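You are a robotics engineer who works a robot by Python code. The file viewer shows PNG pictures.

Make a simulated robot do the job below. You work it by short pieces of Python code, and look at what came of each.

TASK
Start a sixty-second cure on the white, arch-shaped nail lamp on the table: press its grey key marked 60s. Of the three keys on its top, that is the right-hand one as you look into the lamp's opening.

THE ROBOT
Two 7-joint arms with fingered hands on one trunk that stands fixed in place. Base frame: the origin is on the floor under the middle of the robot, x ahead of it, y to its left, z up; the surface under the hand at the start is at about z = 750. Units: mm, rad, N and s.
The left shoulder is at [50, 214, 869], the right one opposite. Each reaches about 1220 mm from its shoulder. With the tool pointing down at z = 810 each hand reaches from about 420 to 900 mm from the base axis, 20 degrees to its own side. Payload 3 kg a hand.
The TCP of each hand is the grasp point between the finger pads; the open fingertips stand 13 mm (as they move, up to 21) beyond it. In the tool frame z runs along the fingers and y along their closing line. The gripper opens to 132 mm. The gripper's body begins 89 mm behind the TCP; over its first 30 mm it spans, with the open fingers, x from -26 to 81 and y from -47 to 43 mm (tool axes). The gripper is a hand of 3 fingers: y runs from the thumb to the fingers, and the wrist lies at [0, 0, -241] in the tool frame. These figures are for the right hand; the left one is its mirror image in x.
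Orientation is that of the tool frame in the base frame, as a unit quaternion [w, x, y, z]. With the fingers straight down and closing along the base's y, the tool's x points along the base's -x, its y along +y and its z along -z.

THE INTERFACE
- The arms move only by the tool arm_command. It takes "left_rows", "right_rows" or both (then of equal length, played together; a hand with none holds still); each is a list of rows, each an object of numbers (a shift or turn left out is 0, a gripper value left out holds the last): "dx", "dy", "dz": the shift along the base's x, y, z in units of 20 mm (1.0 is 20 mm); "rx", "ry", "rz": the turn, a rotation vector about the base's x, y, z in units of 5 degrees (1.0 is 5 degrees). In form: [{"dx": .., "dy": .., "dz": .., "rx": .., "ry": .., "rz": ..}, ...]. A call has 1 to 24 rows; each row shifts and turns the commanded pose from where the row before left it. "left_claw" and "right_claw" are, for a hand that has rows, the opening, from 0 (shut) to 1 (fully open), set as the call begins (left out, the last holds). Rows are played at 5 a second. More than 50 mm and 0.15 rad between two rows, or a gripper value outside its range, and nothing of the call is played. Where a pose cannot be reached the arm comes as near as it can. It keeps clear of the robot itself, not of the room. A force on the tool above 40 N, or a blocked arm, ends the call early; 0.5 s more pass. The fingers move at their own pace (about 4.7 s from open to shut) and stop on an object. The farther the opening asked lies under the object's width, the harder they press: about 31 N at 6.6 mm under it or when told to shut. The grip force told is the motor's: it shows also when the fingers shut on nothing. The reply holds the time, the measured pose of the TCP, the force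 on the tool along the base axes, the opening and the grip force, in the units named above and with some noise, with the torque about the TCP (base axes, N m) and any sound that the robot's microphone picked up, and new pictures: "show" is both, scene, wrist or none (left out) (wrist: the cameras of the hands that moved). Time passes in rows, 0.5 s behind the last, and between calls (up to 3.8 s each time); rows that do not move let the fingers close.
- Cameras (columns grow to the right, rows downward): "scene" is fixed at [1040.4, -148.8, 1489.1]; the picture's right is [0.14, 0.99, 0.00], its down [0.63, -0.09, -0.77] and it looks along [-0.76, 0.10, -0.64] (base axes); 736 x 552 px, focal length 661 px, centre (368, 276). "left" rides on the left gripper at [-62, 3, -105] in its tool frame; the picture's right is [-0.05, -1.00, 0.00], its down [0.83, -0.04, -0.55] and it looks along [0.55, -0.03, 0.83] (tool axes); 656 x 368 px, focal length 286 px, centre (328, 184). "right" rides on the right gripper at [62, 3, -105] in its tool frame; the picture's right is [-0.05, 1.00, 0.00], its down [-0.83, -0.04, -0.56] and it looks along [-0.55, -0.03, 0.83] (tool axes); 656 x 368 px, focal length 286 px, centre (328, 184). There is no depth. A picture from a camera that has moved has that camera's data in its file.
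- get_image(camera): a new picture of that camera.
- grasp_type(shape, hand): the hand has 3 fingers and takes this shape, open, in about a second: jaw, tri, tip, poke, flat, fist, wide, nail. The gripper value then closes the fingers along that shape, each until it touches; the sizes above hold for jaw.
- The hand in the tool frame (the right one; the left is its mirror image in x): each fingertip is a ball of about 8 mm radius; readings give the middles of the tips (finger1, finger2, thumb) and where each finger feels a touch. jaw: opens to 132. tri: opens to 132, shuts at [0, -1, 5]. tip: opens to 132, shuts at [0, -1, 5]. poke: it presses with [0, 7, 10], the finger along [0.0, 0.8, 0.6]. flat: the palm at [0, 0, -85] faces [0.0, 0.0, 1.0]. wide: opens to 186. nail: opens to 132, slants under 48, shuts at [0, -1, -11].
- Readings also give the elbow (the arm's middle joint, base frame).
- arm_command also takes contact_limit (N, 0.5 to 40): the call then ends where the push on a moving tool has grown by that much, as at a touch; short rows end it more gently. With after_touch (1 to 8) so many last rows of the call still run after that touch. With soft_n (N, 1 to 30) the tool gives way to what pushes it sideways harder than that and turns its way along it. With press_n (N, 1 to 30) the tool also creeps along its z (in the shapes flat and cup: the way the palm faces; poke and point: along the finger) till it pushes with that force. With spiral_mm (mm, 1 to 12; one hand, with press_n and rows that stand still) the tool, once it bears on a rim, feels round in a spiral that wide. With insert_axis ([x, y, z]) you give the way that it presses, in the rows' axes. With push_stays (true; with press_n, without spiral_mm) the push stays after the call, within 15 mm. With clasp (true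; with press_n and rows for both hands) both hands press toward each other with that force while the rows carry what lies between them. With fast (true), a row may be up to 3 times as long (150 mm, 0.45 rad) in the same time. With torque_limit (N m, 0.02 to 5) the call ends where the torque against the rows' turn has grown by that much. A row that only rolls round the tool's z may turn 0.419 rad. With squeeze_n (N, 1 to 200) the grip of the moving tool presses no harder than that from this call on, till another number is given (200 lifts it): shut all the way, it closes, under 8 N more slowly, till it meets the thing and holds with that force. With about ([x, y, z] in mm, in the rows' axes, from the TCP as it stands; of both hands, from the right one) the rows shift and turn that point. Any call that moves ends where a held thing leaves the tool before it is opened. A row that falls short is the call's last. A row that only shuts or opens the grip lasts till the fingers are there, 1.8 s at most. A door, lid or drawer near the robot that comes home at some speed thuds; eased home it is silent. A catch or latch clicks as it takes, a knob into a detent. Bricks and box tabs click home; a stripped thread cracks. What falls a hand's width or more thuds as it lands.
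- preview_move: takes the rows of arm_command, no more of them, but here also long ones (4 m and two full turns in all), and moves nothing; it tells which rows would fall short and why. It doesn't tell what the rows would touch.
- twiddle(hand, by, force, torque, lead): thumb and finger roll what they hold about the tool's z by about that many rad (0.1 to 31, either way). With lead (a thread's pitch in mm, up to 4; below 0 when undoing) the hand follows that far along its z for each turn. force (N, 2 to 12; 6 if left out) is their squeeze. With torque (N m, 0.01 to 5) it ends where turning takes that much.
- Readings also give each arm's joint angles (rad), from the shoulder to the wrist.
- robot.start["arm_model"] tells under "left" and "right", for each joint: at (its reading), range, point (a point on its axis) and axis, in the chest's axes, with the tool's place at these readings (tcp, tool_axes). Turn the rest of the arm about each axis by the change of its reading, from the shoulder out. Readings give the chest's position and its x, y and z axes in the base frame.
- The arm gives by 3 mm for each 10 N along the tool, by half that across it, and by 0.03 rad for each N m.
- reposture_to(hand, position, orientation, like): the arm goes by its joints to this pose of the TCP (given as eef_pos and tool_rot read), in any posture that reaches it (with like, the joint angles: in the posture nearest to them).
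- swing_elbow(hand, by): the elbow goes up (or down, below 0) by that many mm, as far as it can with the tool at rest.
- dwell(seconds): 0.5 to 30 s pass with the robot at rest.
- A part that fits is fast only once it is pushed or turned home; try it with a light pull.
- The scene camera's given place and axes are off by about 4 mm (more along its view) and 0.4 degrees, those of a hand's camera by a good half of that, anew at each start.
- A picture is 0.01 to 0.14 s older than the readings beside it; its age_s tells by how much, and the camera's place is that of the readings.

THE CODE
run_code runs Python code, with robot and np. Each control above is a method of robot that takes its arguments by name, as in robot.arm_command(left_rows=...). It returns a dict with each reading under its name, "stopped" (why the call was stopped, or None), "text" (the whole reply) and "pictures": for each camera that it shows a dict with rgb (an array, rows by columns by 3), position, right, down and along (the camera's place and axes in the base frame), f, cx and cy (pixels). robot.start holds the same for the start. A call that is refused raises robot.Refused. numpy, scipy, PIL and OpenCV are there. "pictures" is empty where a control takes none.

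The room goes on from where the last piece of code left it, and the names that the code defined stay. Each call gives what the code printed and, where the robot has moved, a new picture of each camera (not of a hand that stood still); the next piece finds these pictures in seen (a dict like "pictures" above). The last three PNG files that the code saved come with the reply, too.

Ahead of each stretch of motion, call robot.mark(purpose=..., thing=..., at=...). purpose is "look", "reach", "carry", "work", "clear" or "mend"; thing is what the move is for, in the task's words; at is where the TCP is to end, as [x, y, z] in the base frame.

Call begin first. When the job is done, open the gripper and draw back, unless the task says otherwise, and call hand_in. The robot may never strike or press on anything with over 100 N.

Request:
begin()

```text
The code runs in /workdir/runs/start0.
clock: 0.0
left_eef_pos: [605.3, 177.9, 1119.3]
left_tool_rot: [0.0, 0.03, 1.0, -0.001]
left_wrist_force: [0.8, -0.2, 1.0]
left_wrist_torque: [0.0, 0.03, 0.0]
left_opening: 131.9
left_grasp_force: 0.0
left_shape: jaw
left_fingertips: [[-12.0, 74.3, 4.5], [12.0, 73.8, 5.0], [-0.6, -75.0, 3.8]]
left_joint angles: [-0.051, 0.143, -0.007, 0.255, 0.014, 0.565, 1.571]
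left_elbow: [355.8, 190.5, 1441.4]
right_eef_pos: [572.3, -351.4, 1075.7]
right_tool_rot: [0.0, 0.03, 1.0, -0.001]
right_wrist_force: [0.1, -0.6, 0.5]
right_wrist_torque: [0.0, 0.0, -0.03]
right_opening: 131.9
right_grasp_force: 0.0
right_shape: jaw
right_fingertips: [[11.4, 74.3, 5.2], [-12.3, 74.7, 5.1], [0.2, -75.0, 4.6]]
right_joint angles: [0.319, 0.126, -0.045, 0.312, 0.086, 0.504, -1.801]
right_elbow: [339.2, -282.7, 1431.2]
chest position: [-1.4, 0.6, 954.9]
chest axes: [[1.0, 0.0, 0.0], [0.0, 1.0, 0.0], [0.0, 0.0, 1.0]]
at 0 s; pictures: scene, right, left
```

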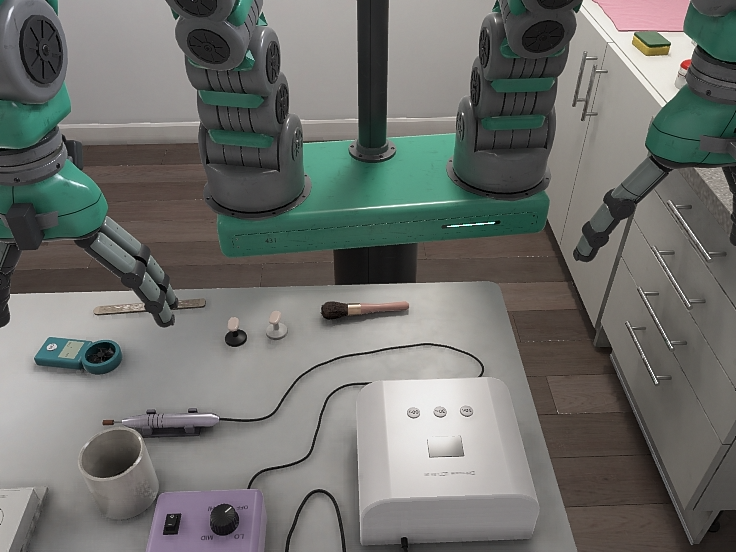

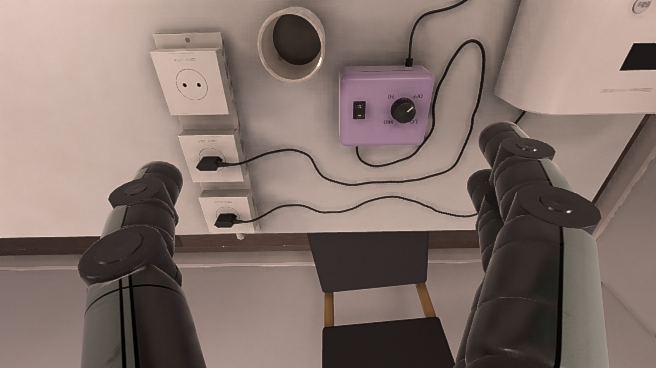

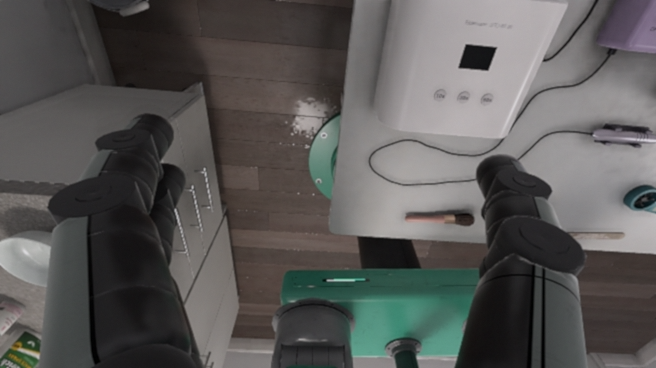

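```python
from PIL import Image
import numpy as np
print(robot.start.keys())
P=robot.start['pictures']
for k,v in P.items():
    print(k,{a:(b if a!='rgb' else b.shape) for a,b in v.items()})
def crop(p,box,s,name):
    im=Image.fromarray(p['rgb']).crop(box)
    im=im.resize((im.width*s,im.height*s),Image.BICUBIC); im.save(name)
crop(P['scene'],(340,360,560,552),5,'a.png')
crop(P['left'],(360,0,580,160),5,'b.png')
crop(P['scene'],(400,395,480,425),12,'c.png')
print(robot.start['arm_model'])
```

```text
dict_keys(['stopped', 'text', 'clock', 'left_eef_pos', 'left_tool_rot', 'left_wrist_force', 'left_wrist_torque', 'left_opening', 'left_grasp_force', 'left_shape', 'left_fingertips', 'left_joint angles', 'left_elbow', 'right_eef_pos', 'right_tool_rot', 'right_wrist_force', 'right_wrist_torque', 'right_opening', 'right_grasp_force', 'right_shape', 'right_fingertips', 'right_joint angles', 'right_elbow', 'chest position', 'chest axes', 'pictures', 'arm_model'])
scene {'position': array([1040.4, -148.8, 1489.1]), 'right': array([0.1361, 0.9907, 0.    ]), 'down': array([ 0.6342, -0.0871, -0.7683]), 'along': array([-0.7611,  0.1046, -0.6401]), 'f': 661.3, 'cx': 368.0, 'cy': 276.0, 'age_s': 0.113, 'rgb': (552, 736, 3)}
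right {'position': array([ 510.2, -344.6, 1180.6]), 'right': array([1.128e-01, 9.936e-01, 2.000e-04]), 'down': array([ 0.8259, -0.0939,  0.556 ]), 'along': array([ 0.5525, -0.0626, -0.8312]), 'f': 286.3, 'cx': 328.0, 'cy': 184.0, 'age_s': 0.112, 'rgb': (368, 656, 3)}
left {'position': array([ 667. ,  177.1, 1225.1]), 'right': array([-8.3e-03, -1.0e+00, -2.0e-04]), 'down': array([-0.8325,  0.0068,  0.5539]), 'along': array([-0.5539,  0.0048, -0.8326]), 'f': 286.3, 'cx': 328.0, 'cy': 184.0, 'age_s': 0.1, 'rgb': (368, 656, 3)}
{'left': {'at': [-0.05114, 0.14329, -0.0075, 0.25395, 0.01396, 0.56514, 1.57045], 'range': [[-2.46091, 2.46091], [-0.41888, 0.64577], [-0.62832, 0.62832], [-0.29671, 0.64577], [-2.86234, 2.86234], [-0.68068, 0.68068], [-3.00197, 3.00197]], 'point': [[50.0, 213.7, -85.0], [82.2, 212.1, 147.7], [145.2, 208.3, 285.4], [355.6, 193.5, 485.9], [430.6, 189.0, 495.3], [604.4, 178.7, 407.3], [604.4, 178.7, 347.3]], 'axis': [[0.0, 0.0, 1.0], [0.1533, 2.9961, 0.0], [-1.8158, 0.0929, 0.8331], [0.2295, 3.993, 0.0549], [-0.9904, 0.0586, -0.1249], [0.1773, 2.9948, -0.0002], [-0.0004, 0.0001, 1.0]], 'slides': [False, False, False, False, False, False, False], 'tcp': [604.5, 178.7, 165.9], 'tool_axes': [[-0.9982, 0.0595, -0.0004], [0.0595, 0.9982, -0.0001], [0.0004, -0.0001, -1.0]]}, 'right': {'at': [0.31957, 0.12601, -0.04555, 0.31172, 0.08482, 0.5051, -1.80188], 'range': [[-2.46091, 2.46091], [-0.41888, 0.64577], [-0.62832, 0.62832], [-0.29671, 0.64577], [-2.86234, 2.86234], [-0.68068, 0.68068], [-3.00197, 3.00197]], 'point': [[50.0, -213.8, -85.0], [77.0, -222.7, 148.5], [131.1, -236.9, 289.3], [340.4, -281.8, 477.3], [412.9, -303.5, 473.1], [572.1, -351.1, 362.9], [572.1, -351.1, 302.9]], 'axis': [[0.0, 0.0, -1.0], [0.9424, 2.8482, 0.0], [1.7648, -0.5839, -0.7379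], [1.1237, 3.824, -0.3386], [0.9566, -0.286, -0.0553], [0.8593, 2.8743, 0.0], [0.0001, 0.0, -1.0]], 'slides': [False, False, False, False, False, False, False], 'tcp': [572.2, -351.1, 121.6], 'tool_axes': [[-0.9982, 0.0595, -0.0001], [0.0595, 0.9982, 0.0], [0.0001, 0.0, -1.0]]}}
at 0 s; pictures: a.png, b.png, c.png
```

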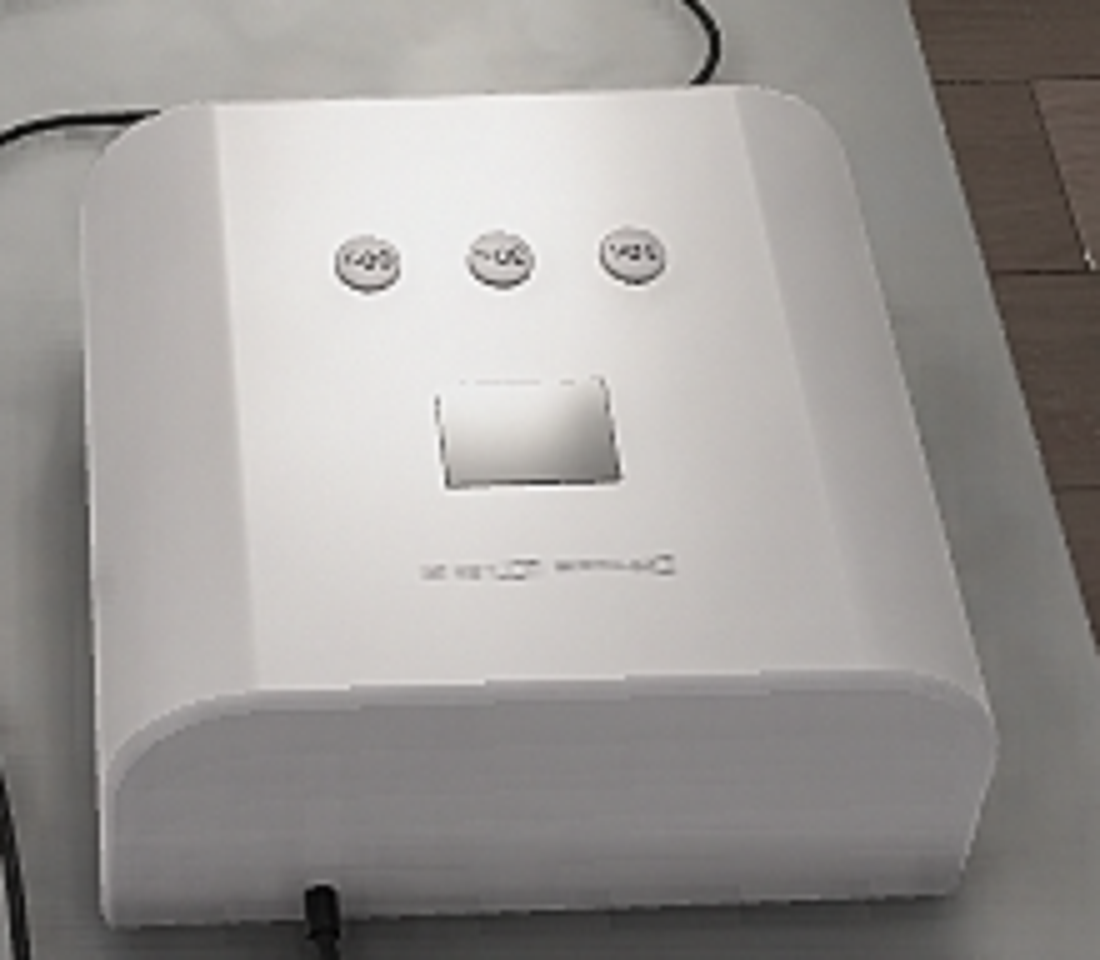

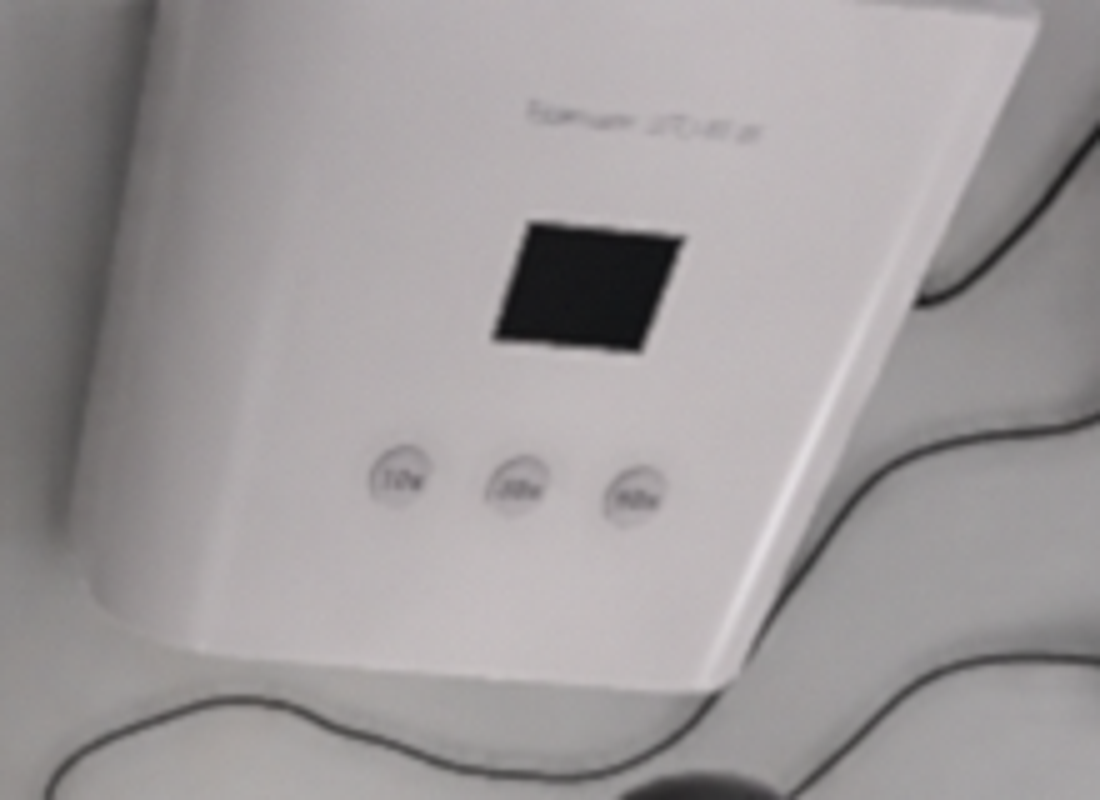

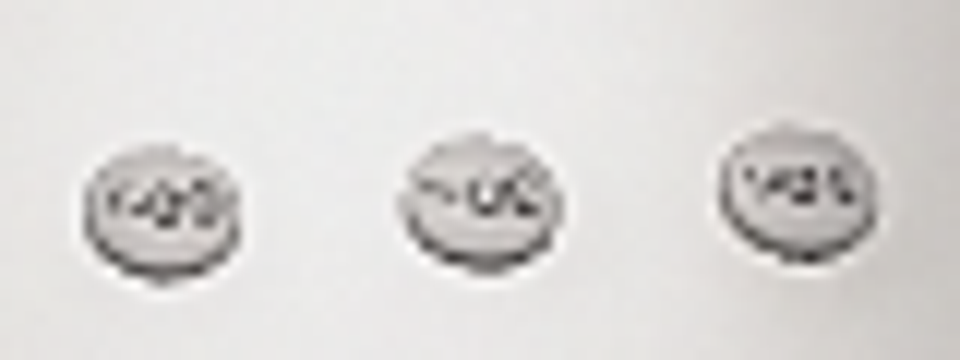

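```python
def ray(p,u,v):
    d=p['along']+p['right']*(u-p['cx'])/p['f']+p['down']*(v-p['cy'])/p['f']
    return np.array(p['position'],float),d/np.linalg.norm(d)
def tri(rs):
    A=np.zeros((3,3));b=np.zeros(3)
    for o,d in rs:
        M=np.eye(3)-np.outer(d,d);A+=M;b+=M@o
    x=np.linalg.solve(A,b)
    return x,[round(float(np.linalg.norm(np.cross(x-o,d))),1) for o,d in rs]
def proj(p,x):
    r=np.array(x)-p['position'];z=r@p['along']
    return np.array([p['cx']+p['f']*(r@p['right'])/z,p['cy']+p['f']*(r@p['down'])/z])
S,L,R=P['scene'],P['left'],P['right']
pts={'60':((400+163/12,395+207/12),(360+635/5,497/5)),
'30':((400+482/12,395+198/12),(360+518/5,487/5)),
'10':((400+799/12,395+188/12),(360+401/5,477/5)),
'd1':((340+447/5,360+487/5),(360+686/5,237/5)),
'd2':((340+622/5,360+480/5),(360+530/5,222/5)),
'd3':((340+604/5,360+377/5),(360+494/5,339/5)),
'd4':((340+435/5,360+384/5),(360+641/5,353/5))}
X={}
for k,(a,b) in pts.items():
    x,e=tri([ray(S,*a),ray(L,*b)]);X[k]=x;print(k,x.round(1),e,proj(R,x).round(1))
crop(R,(556,0,656,120),8,'a.png')
```

```text
60 [551.6 -26.3 859.5] [0.8, 0.8] [668.4  -0.9]
30 [555.    5.  860.3] [0.5, 0.5] [702.9  -1.1]
10 [558.4  36.1 861.4] [0.1, 0.1] [737.5  -1.1]
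d1 [613.  -20.6 856.7] [0.4, 0.4] [640.2  66.4]
d2 [617.2  18.  858.5] [1.0, 1.0] [678.5  66.6]
d3 [591.5  20.6 860.7] [0.3, 0.3] [697.8  39.8]
d4 [586.9 -17.6 858.1] [0.3, 0.3] [657.3  39.2]
at 0 s; pictures: a.png
```

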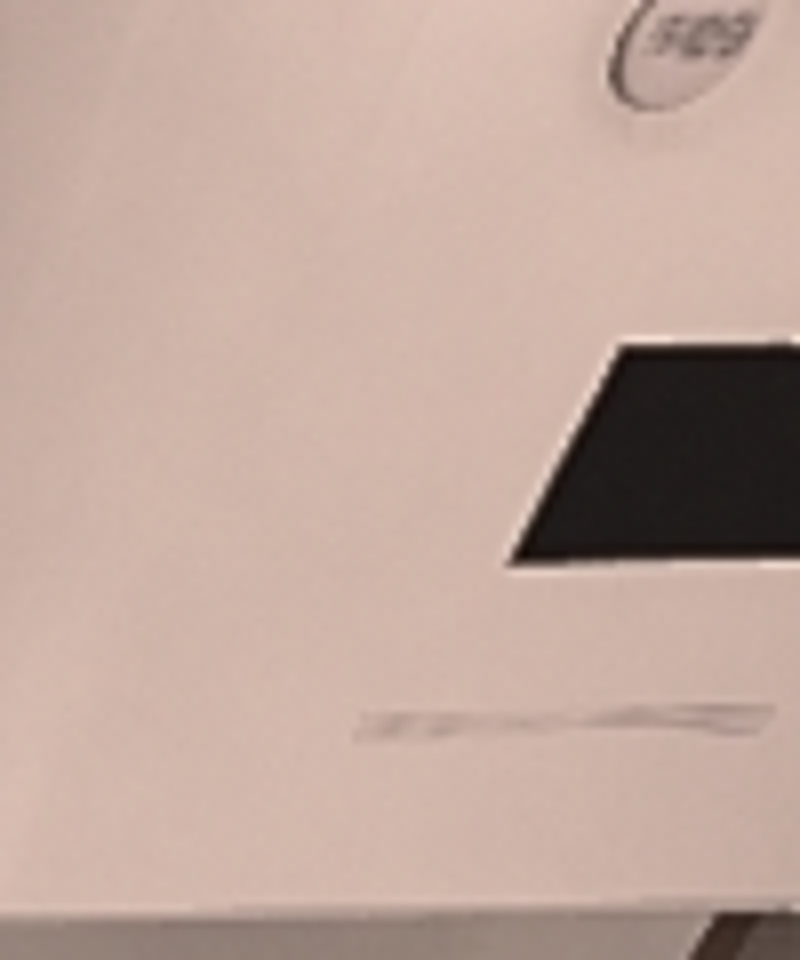

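```python
rp={'60':(556+688/8,42/8),'d1':(556+509/8,567/8),'d4':(556+620/8,345/8)}
for k in rp:
    a,b=pts[k]
    for nm,rs in {'SL':[ray(S,*a),ray(L,*b)],'SR':[ray(S,*a),ray(R,*rp[k])],'LR':[ray(L,*b),ray(R,*rp[k])],'all':[ray(S,*a),ray(L,*b),ray(R,*rp[k])]}.items():
        x,e=tri(rs);print(k,nm,x.round(1),e)
crop(R,(0,0,656,368),2,'a.png');crop(L,(0,0,656,368),2,'b.png');crop(S,(0,0,736,552),2,'c.png')
```

```text
60 SL [551.6 -26.3 859.5] [0.8, 0.8]
60 SR [551.5 -31.1 850.7] [8.2, 8.2]
60 LR [552.  -34.2 845.6] [4.1, 4.1]
60 all [550.7 -30.8 850.4] [7.7, 1.2, 8.6]
d1 SL [613.  -20.6 856.7] [0.4, 0.4]
d1 SR [615.  -25.  849.6] [7.5, 7.5]
d1 LR [615.  -28.4 845.1] [4.2, 4.2]
d1 all [613.7 -24.9 849.3] [6.9, 2.0, 8.2]
d4 SL [586.9 -17.6 858.1] [0.3, 0.3]
d4 SR [587.1 -22.  849. ] [7.9, 7.9]
d4 LR [587.8 -25.6 844.4] [3.7, 3.7]
d4 all [586.4 -22.  849. ] [7.6, 1.1, 8.3]
at 0 s; pictures: a.png, b.png, c.png
```

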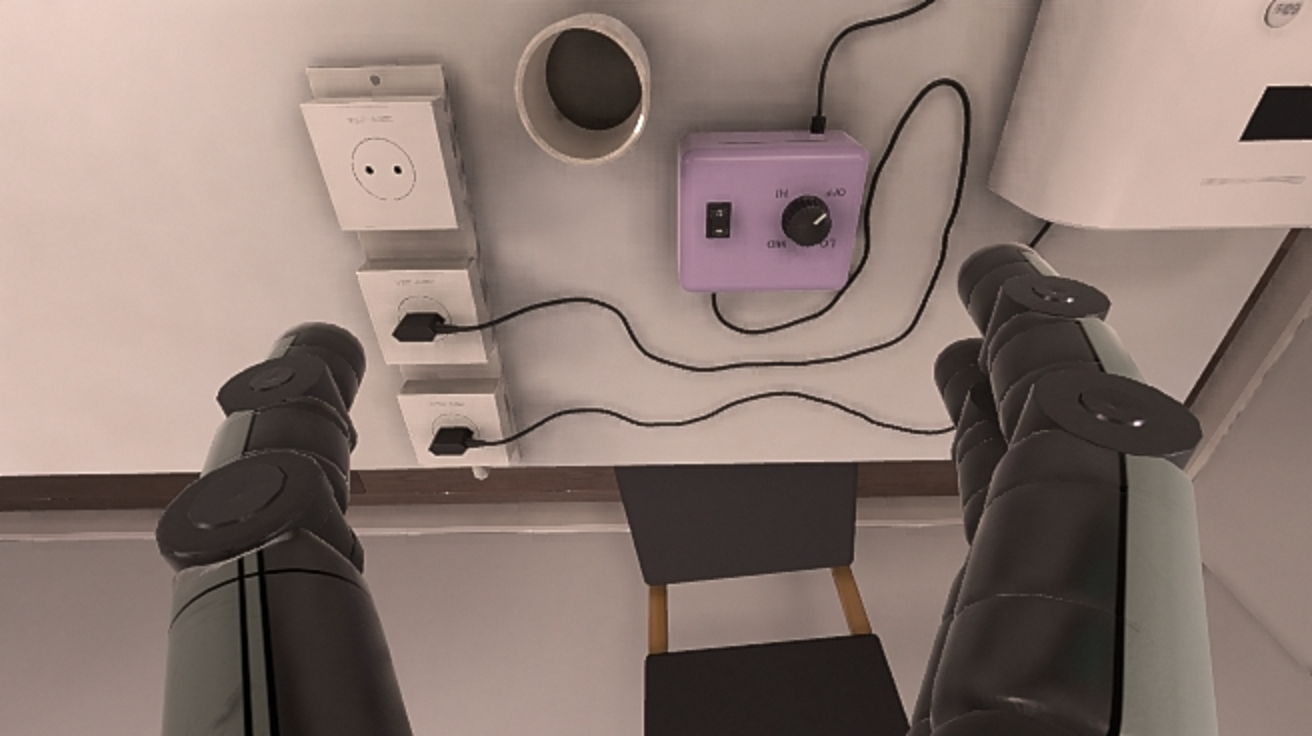

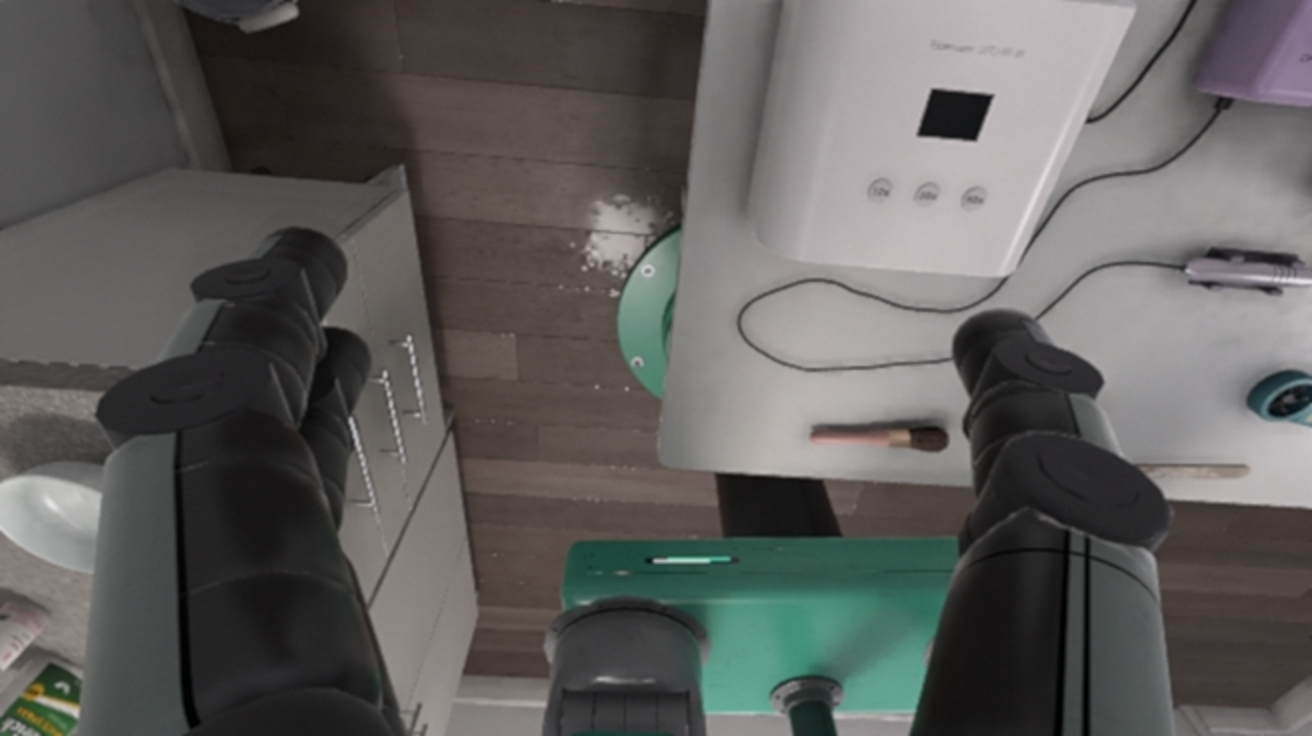

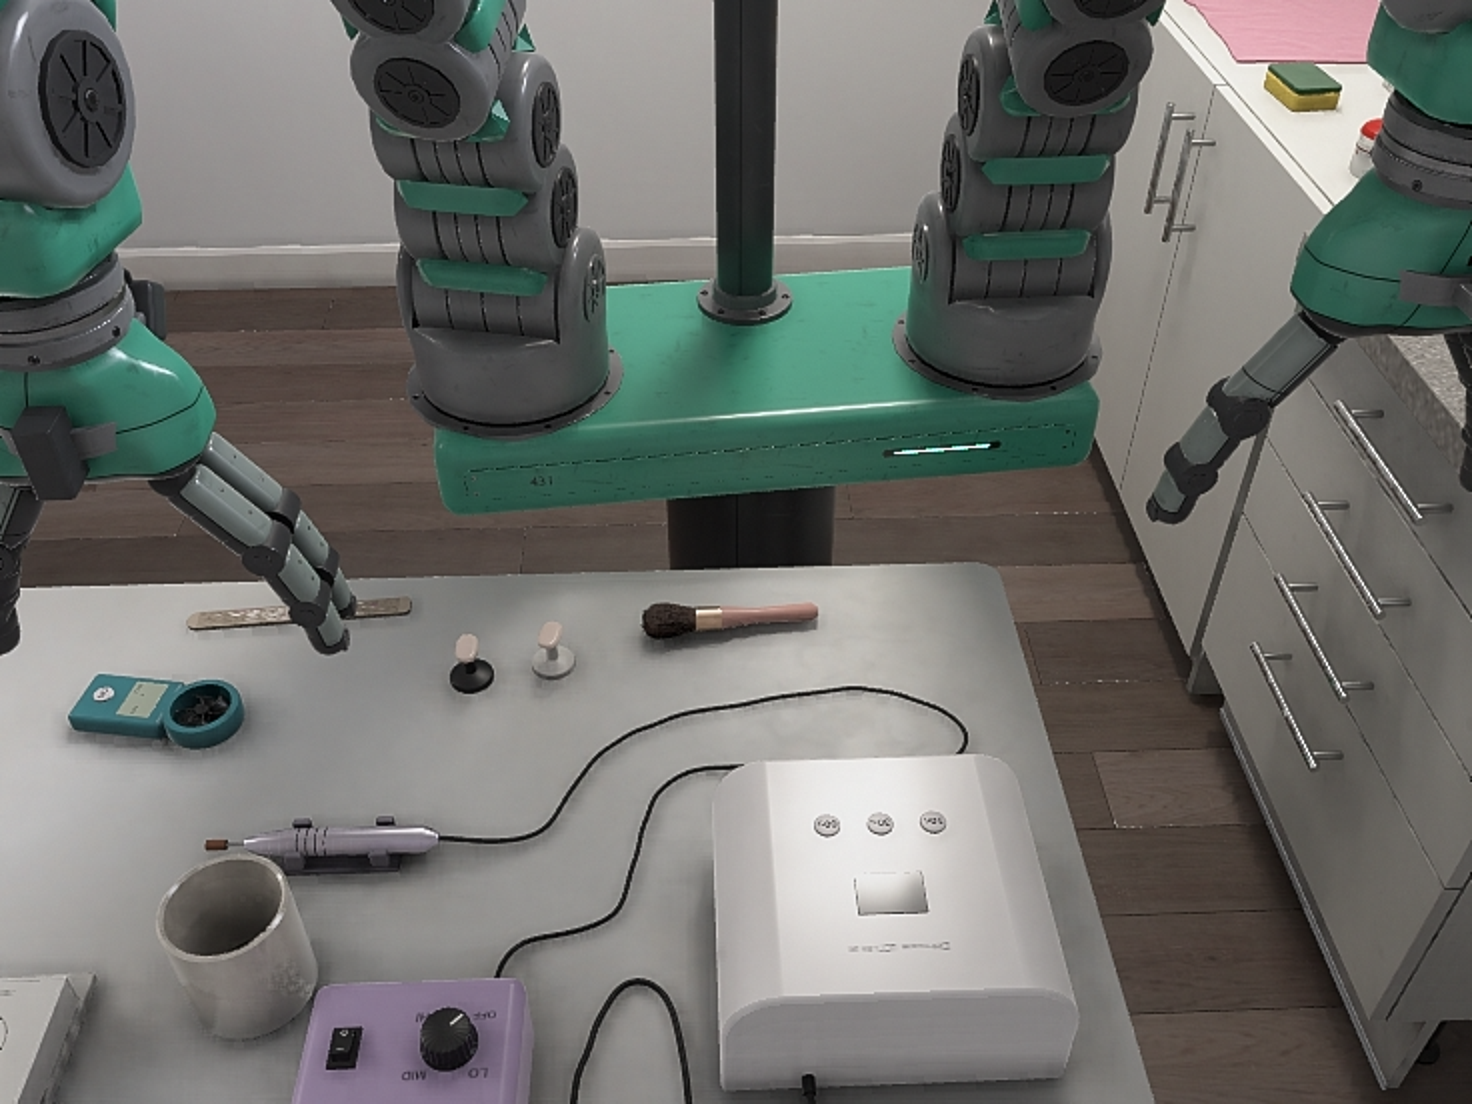

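```python
robot.mark(purpose="reach",thing="grey 60s key of the nail lamp",at=[552,-30,865])
r=robot.grasp_type(shape="poke",hand="left")
print(r['text'])
```

```text
clock: 1.6
left_eef_pos: [605.4, 177.9, 1119.3]
left_tool_rot: [0.0, 0.03, 1.0, -0.001]
left_wrist_force: [0.0, 0.1, 0.2]
left_wrist_torque: [0.02, 0.0, 0.0]
left_opening: 0.0
left_grasp_force: 0.1
left_shape: poke
left_fingertips: [[-12.5, 15.8, -19.2], [12.1, 15.1, -18.4], [-0.1, 25.4, -14.3]]
left_joint angles: [-0.051, 0.143, -0.007, 0.255, 0.014, 0.565, 1.571]
left_elbow: [355.8, 190.5, 1441.4]
right_eef_pos: [572.4, -351.4, 1075.7]
right_tool_rot: [0.0, 0.03, 1.0, -0.001]
right_wrist_force: [-0.5, 1.0, -0.5]
right_wrist_torque: [-0.01, 0.02, 0.01]
right_opening: 131.9
right_grasp_force: 0.1
right_shape: jaw
right_fingertips: [[11.4, 74.3, 5.2], [-12.3, 74.7, 5.1], [0.2, -75.0, 4.6]]
right_joint angles: [0.319, 0.126, -0.045, 0.312, 0.086, 0.504, -1.801]
right_elbow: [339.2, -282.7, 1431.2]
chest position: [-1.4, 0.6, 954.9]
chest axes: [[1.0, 0.0, 0.0], [0.0, 1.0, 0.0], [0.0, 0.0, 1.0]]
at 2 s; pictures: scene, left
```

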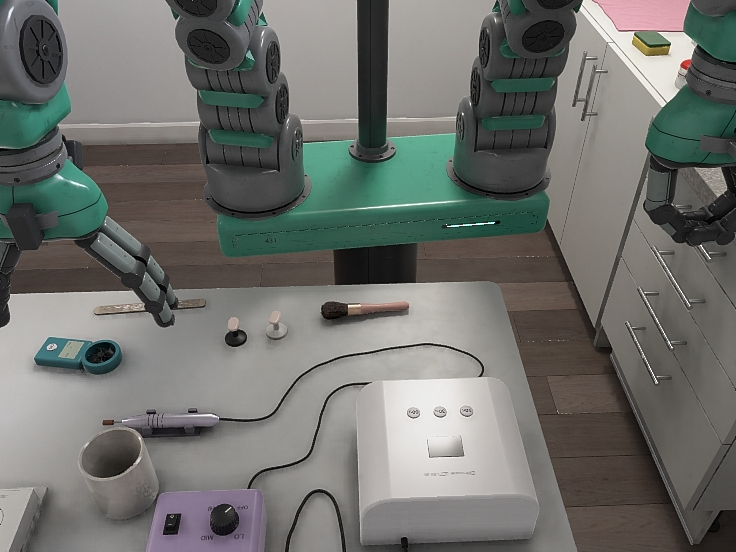

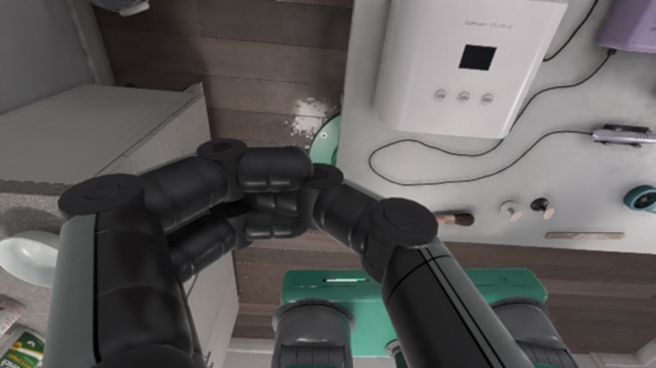

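```python
g=robot.get_image(camera='left');print(g['text']);print(g.keys())
L1=g['pictures']['left']
g=robot.get_image(camera='scene');S1=g['pictures']['scene']
def cropg(p,box,s,name,gam=0.55,marks=()):
    from PIL import ImageDraw
    a=(255*(p['rgb']/255.)**gam).astype(np.uint8)
    im=Image.fromarray(a).crop(box)
    im=im.resize((im.width*s,im.height*s),Image.BICUBIC)
    d=ImageDraw.Draw(im)
    for nm,x in marks:
        u,v=proj(p,x);u=(u-box[0])*s;v=(v-box[1])*s
        d.ellipse([u-4,v-4,u+4,v+4],outline='red');d.text((u+6,v),nm,fill='yellow')
    im.save(name)
from scipy.spatial.transform import Rotation as Rot
def RM(q): return Rot.from_quat([q[1],q[2],q[3],q[0]]).as_matrix()
def t2b(r,x): return np.array(r['left_eef_pos'])+RM(r['left_tool_rot'])@np.array(x,float)
mk=[(n,t2b(r,x)) for n,x in zip(['f1','f2','th','press','tcp'],list(r['left_fingertips'])+[[0,7,10],[0,0,0]])]
cropg(L1,(160,110,460,300),4,'a.png',marks=mk)
cropg(S1,(626,130,736,270),8,'b.png',marks=mk)
```

```text
taken
dict_keys(['stopped', 'text', 'taken', 'pictures'])
at 2 s; pictures: a.png, b.png
```

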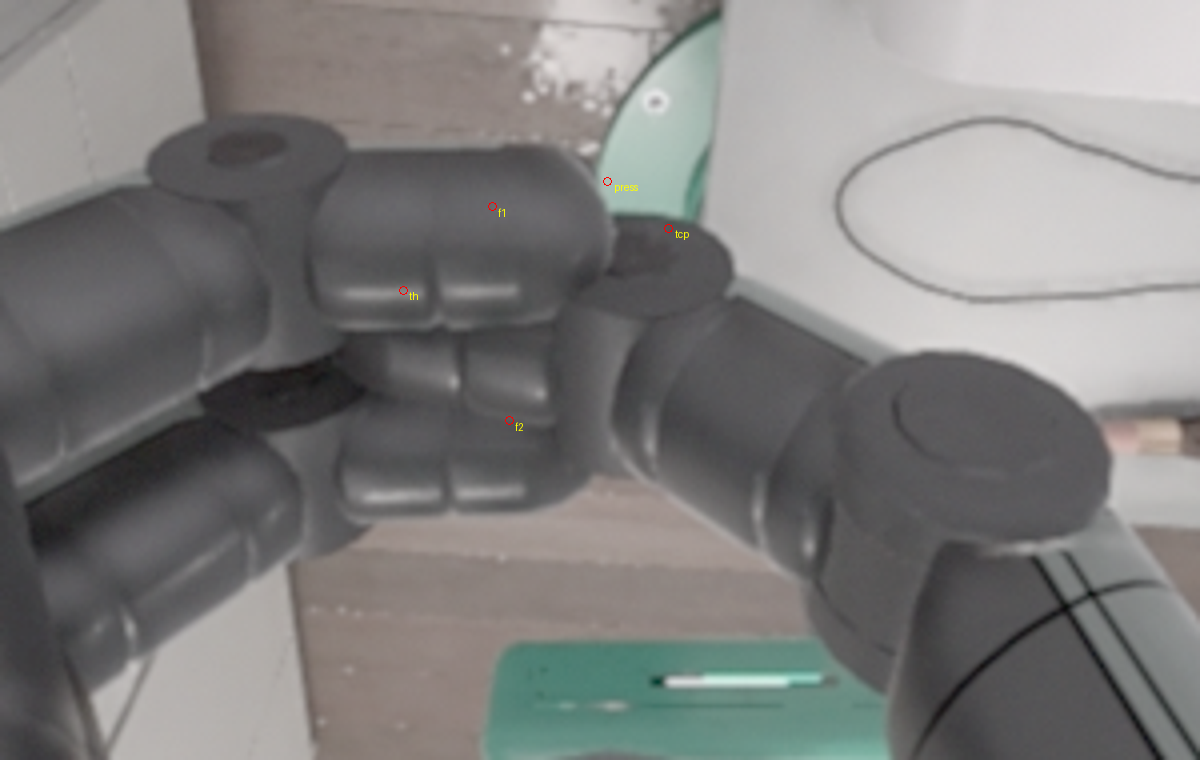

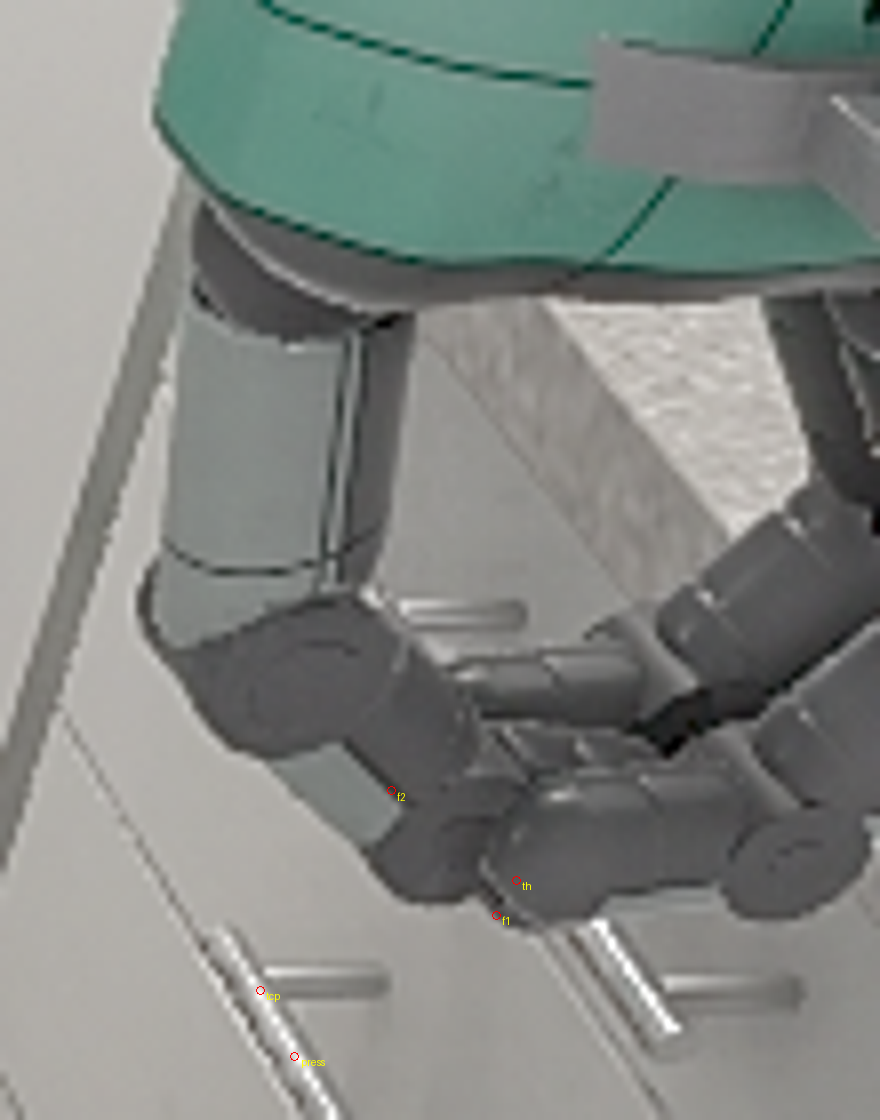

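```python
def mkrows(dp,rv=(0,0,0),n=12,smooth=True):
    t=np.linspace(0,1,n+1); s=(3*t**2-2*t**3) if smooth else t
    out=[]
    for w in np.diff(s):
        a=np.array(dp)*w/20; b=np.degrees(np.array(rv))*w/5
        out.append(dict(dx=float(a[0]),dy=float(a[1]),dz=float(a[2]),rx=float(b[0]),ry=float(b[1]),rz=float(b[2])))
    return out
goal=np.array([552,-30,935.])
rows=mkrows(goal-np.array(r['left_eef_pos']),n=12)
pv=robot.preview_move(left_rows=rows+[dict(dz=-4.5)]);print(pv['text'])
```

```text
every row is in reach
left fingertips at the last pose, as now bent (base frame): [[564.0, -15.0, 865.0], [540.0, -13.0, 865.0], [553.0, -3.0, 861.0]]
at 2 s; pictures: scene
```

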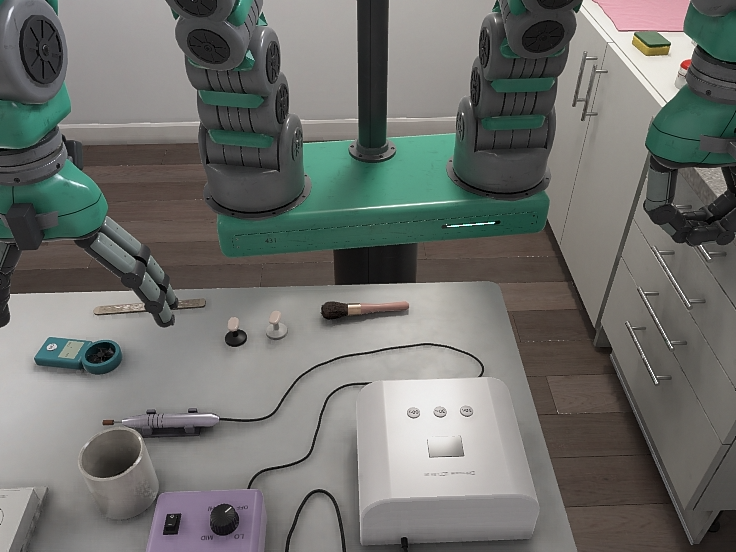

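```python
robot.mark(purpose="reach",thing="grey 60s key of the nail lamp",at=goal.tolist())
r=robot.arm_command(left_rows=rows,left_claw=1.0)
print(r['text'])
```

```text
clock: 4.4
left_eef_pos: [551.1, -29.9, 936.0]
left_tool_rot: [0.001, 0.03, 1.0, -0.001]
left_wrist_force: [-0.9, 0.1, -0.1]
left_wrist_torque: [-0.02, 0.02, 0.0]
left_opening: 0.0
left_grasp_force: 0.0
left_shape: poke
left_fingertips: [[-11.2, 17.2, -21.8], [11.8, 16.7, -22.2], [0.0, 26.9, -18.2]]
left_joint angles: [-0.311, 0.162, -0.14, 0.379, 0.269, 0.379, 1.84]
left_elbow: [353.7, 37.8, 1360.0]
right_eef_pos: [572.3, -351.4, 1075.7]
right_tool_rot: [0.0, 0.03, 1.0, -0.001]
right_wrist_force: [0.5, -0.7, 0.0]
right_wrist_torque: [0.0, 0.01, 0.02]
right_opening: 131.9
right_grasp_force: 0.1
right_shape: jaw
right_fingertips: [[11.4, 74.3, 5.2], [-12.3, 74.7, 5.1], [0.2, -75.0, 4.6]]
right_joint angles: [0.319, 0.126, -0.045, 0.312, 0.086, 0.504, -1.801]
right_elbow: [339.2, -282.7, 1431.2]
left joints allow a turn about the tool's z of: [5.236, -1.222]
chest position: [-1.4, 0.6, 954.9]
chest axes: [[1.0, 0.0, 0.0], [0.0, 1.0, 0.0], [0.0, 0.0, 1.0]]
at 4 s; pictures: scene, left
```

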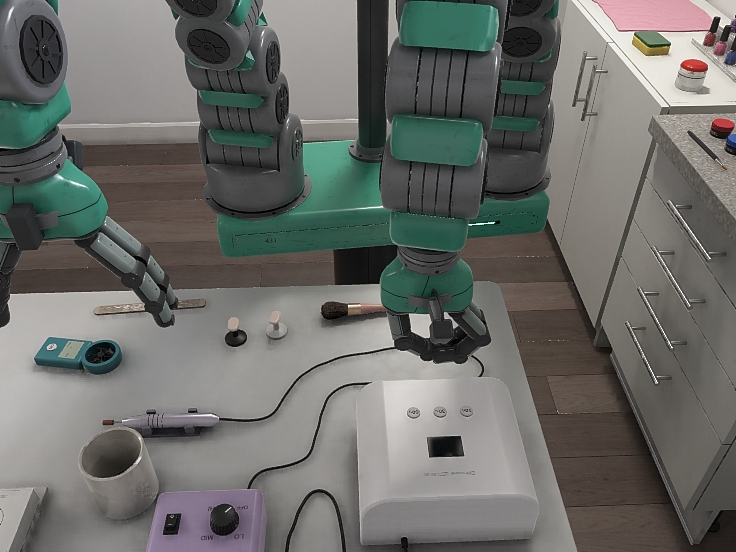

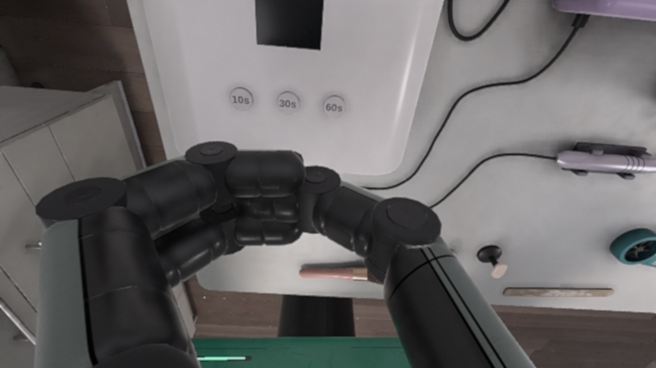

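```python
L2=robot.get_image(camera='left')['pictures']['left'];S2=robot.get_image(camera='scene')['pictures']['scene']
print(robot.preview_move(left_rows=[dict(dz=0)])['text'])
mk=[(n,t2b(r,x)) for n,x in zip(['f1','f2','th','press','tcp'],list(r['left_fingertips'])+[[0,7,10],[0,0,0]])]
print(mk)
cropg(L2,(160,110,460,300),4,'a.png',marks=mk)
cropg(S2,(370,280,510,430),7,'b.png',marks=mk)
crop(L2,(210,0,370,130),7,'c.png')
```

```text
every row is in reach
left fingertips at the last pose, as now bent (base frame): [[564.0, -13.0, 958.0], [540.0, -11.0, 958.0], [553.0, -2.0, 955.0]]
[('f1', array([563.26868625, -13.35747096, 957.78962616])), ('f2', array([540.27934563, -12.47703711, 958.14325638])), ('th', array([552.67732305,  -3.0109719 , 954.14778829])), ('press', array([551.53901801, -22.93318407, 925.9864722 ])), ('tcp', array([551.1, -29.9, 936. ]))]
at 4 s; pictures: scene, a.png, b.png, c.png
```

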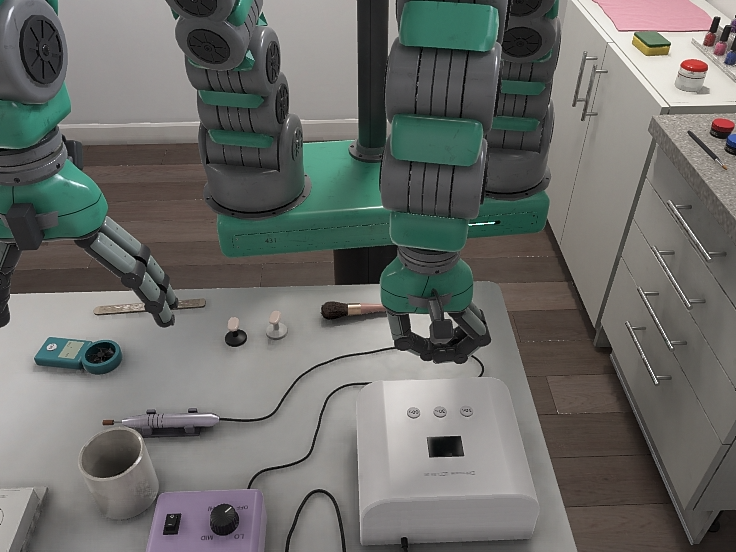

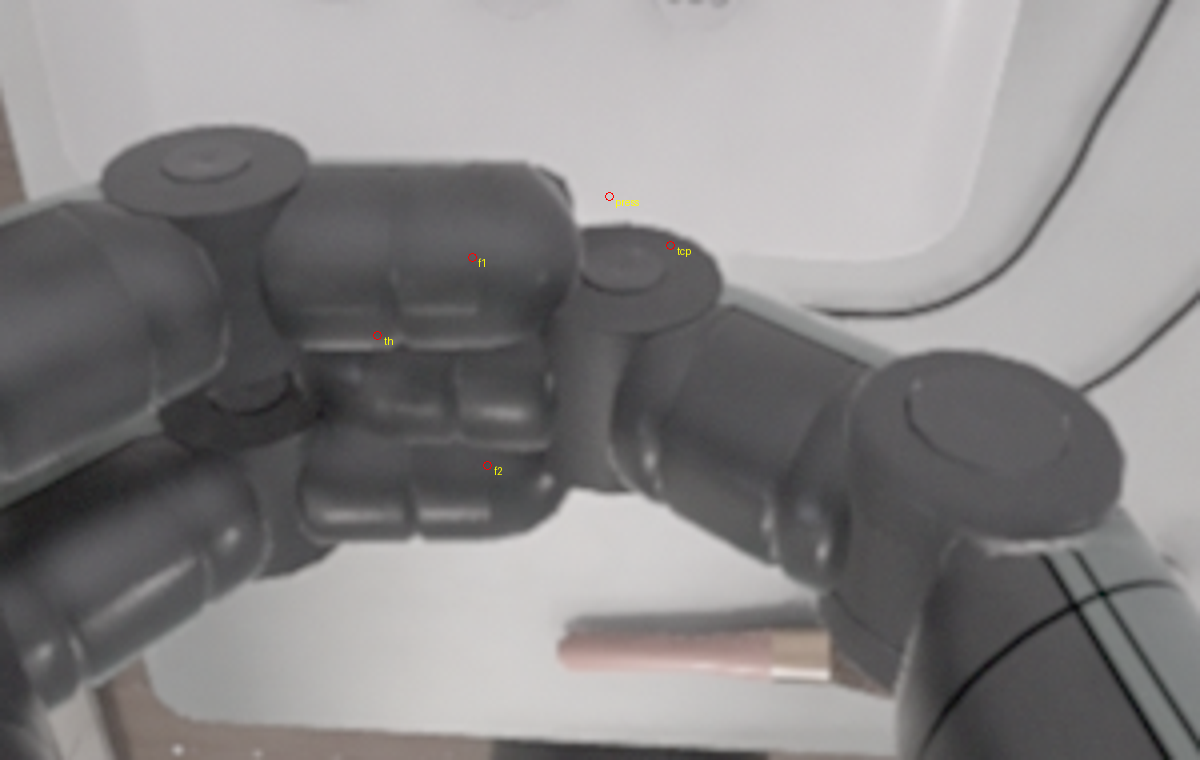

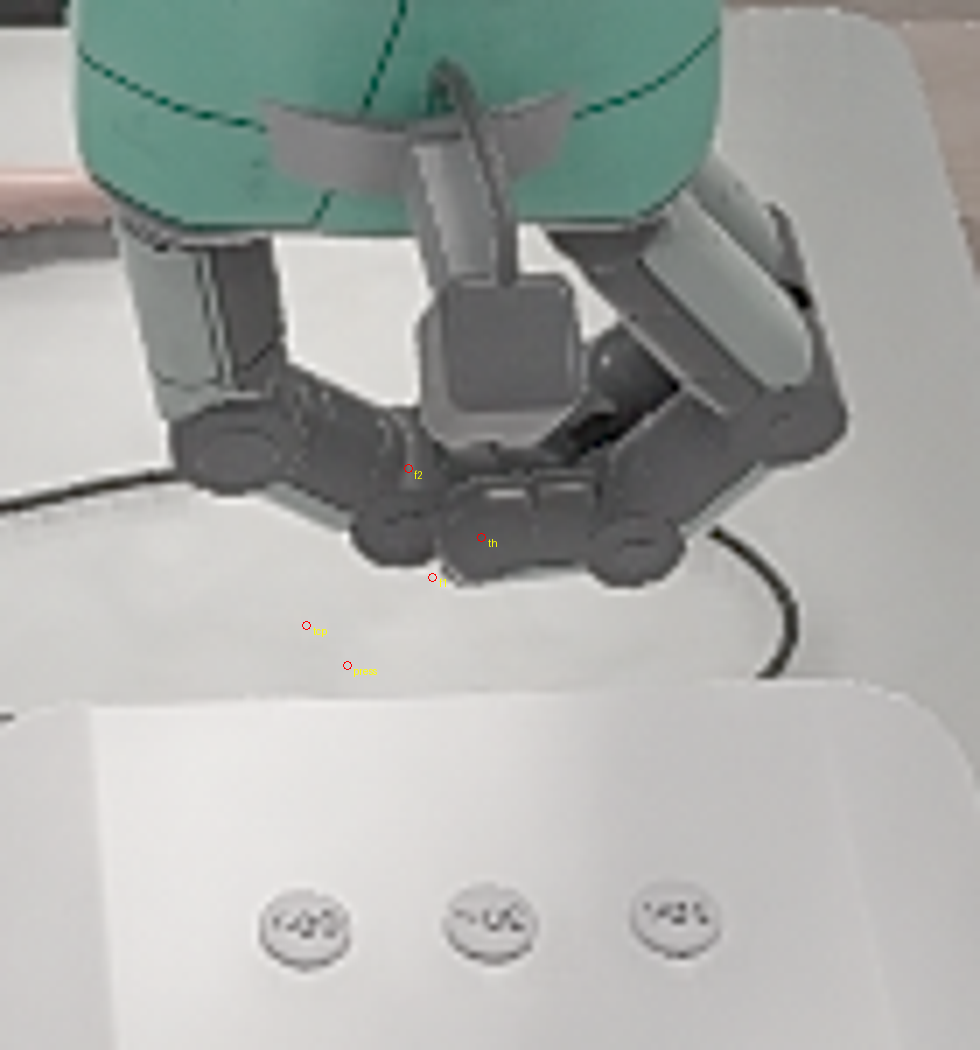

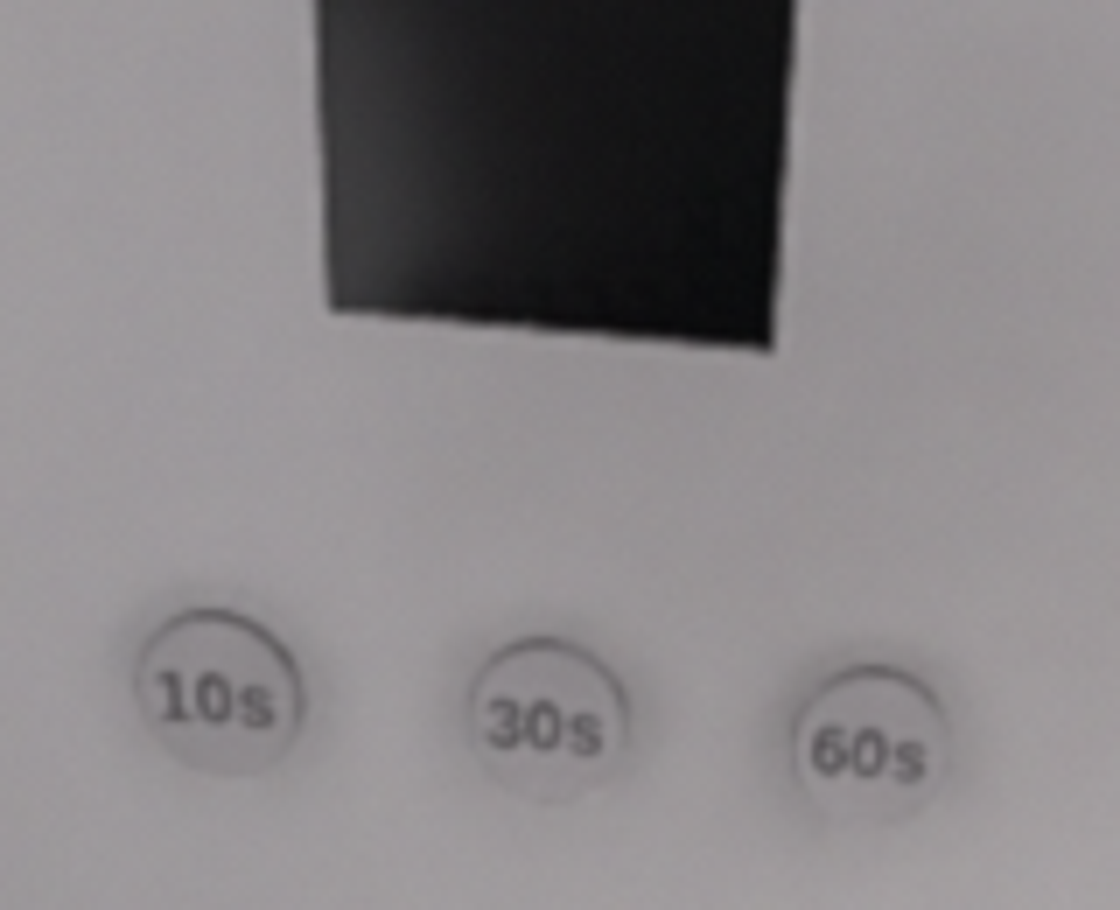

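```python
p2={'60':(210+869/7,752/7),'30':(210+546/7,725/7),'10':(210+216/7,697/7),'d3':(210+329/7,309/7),'d4':(210+775/7,351/7)}
print({a:b for a,b in L2.items() if a!='rgb'});print({a:b for a,b in seen['left'].items() if a!='rgb'} if 'left' in seen else None)
for k in p2:
    a,b=pts[k]
    for nm,rs in {'L0L2':[ray(L,*b),ray(L2,*p2[k])],'SL2':[ray(S,*a),ray(L2,*p2[k])]}.items():
        x,e=tri(rs);print(k,nm,x.round(1),e)
    if k in rp:
        x,e=tri([ray(R,*rp[k]),ray(L2,*p2[k])]);print(k,'RL2',x.round(1),e)
o,d=ray(L2,*p2['60'])
for z in (840,845,850,855): print(z,(o+d*(z-o[2])/d[2]).round(1))
for i in range(4):
    q=robot.get_image(camera='left')['pictures']['left'];print(q['position'],q['along'])
```

```text
{'position': array([ 613.8,  -30.6, 1039.6]), 'right': array([-8.2e-03, -1.0e+00, -6.0e-04]), 'down': array([-0.8318,  0.0065,  0.555 ]), 'along': array([-0.555 ,  0.005 , -0.8318]), 'f': 286.3, 'cx': 328.0, 'cy': 184.0, 'age_s': 0.098}
{'position': array([ 613.8,  -30.6, 1039.6]), 'right': array([-8.2e-03, -1.0e+00, -6.0e-04]), 'down': array([-0.8318,  0.0065,  0.555 ]), 'along': array([-0.555 ,  0.005 , -0.8318]), 'f': 286.3, 'cx': 328.0, 'cy': 184.0, 'age_s': 0.098}
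60 L0L2 [547.5 -34.2 844. ] [0.0, 0.0]
60 SL2 [557.9 -31.2 870.8] [2.8, 2.8]
60 RL2 [552.4 -35.8 848.3] [3.7, 3.7]
30 L0L2 [550.4  -2.3 844. ] [0.0, 0.0]
30 SL2 [558.6  -1.1 866.5] [4.5, 4.5]
10 L0L2 [553.6  29.6 844.6] [0.1, 0.1]
10 SL2 [556.9  31.4 857.6] [5.5, 5.5]
d3 L0L2 [587.9  13.5 844.8] [0.0, 0.0]
d3 SL2 [589.8  16.1 857.3] [5.3, 5.3]
d4 L0L2 [583.8 -25.6 842.4] [0.0, 0.0]
d4 SL2 [588.  -22.3 862. ] [4.0, 4.0]
d4 RL2 [587.7 -27.1 846.6] [3.5, 3.5]
840 [546.1 -34.3 840. ]
845 [547.8 -34.2 845. ]
850 [549.4 -34.1 850. ]
855 [551.1 -34.  855. ]
[ 613.8  -30.6 1039.6] [-0.555   0.005  -0.8318]
[ 613.8  -30.6 1039.6] [-0.555   0.005  -0.8318]
[ 613.8  -30.6 1039.6] [-0.555   0.005  -0.8318]
[ 613.8  -30.6 1039.6] [-0.555   0.005  -0.8318]
at 4 s; pictures: none, as the robot has not moved
```

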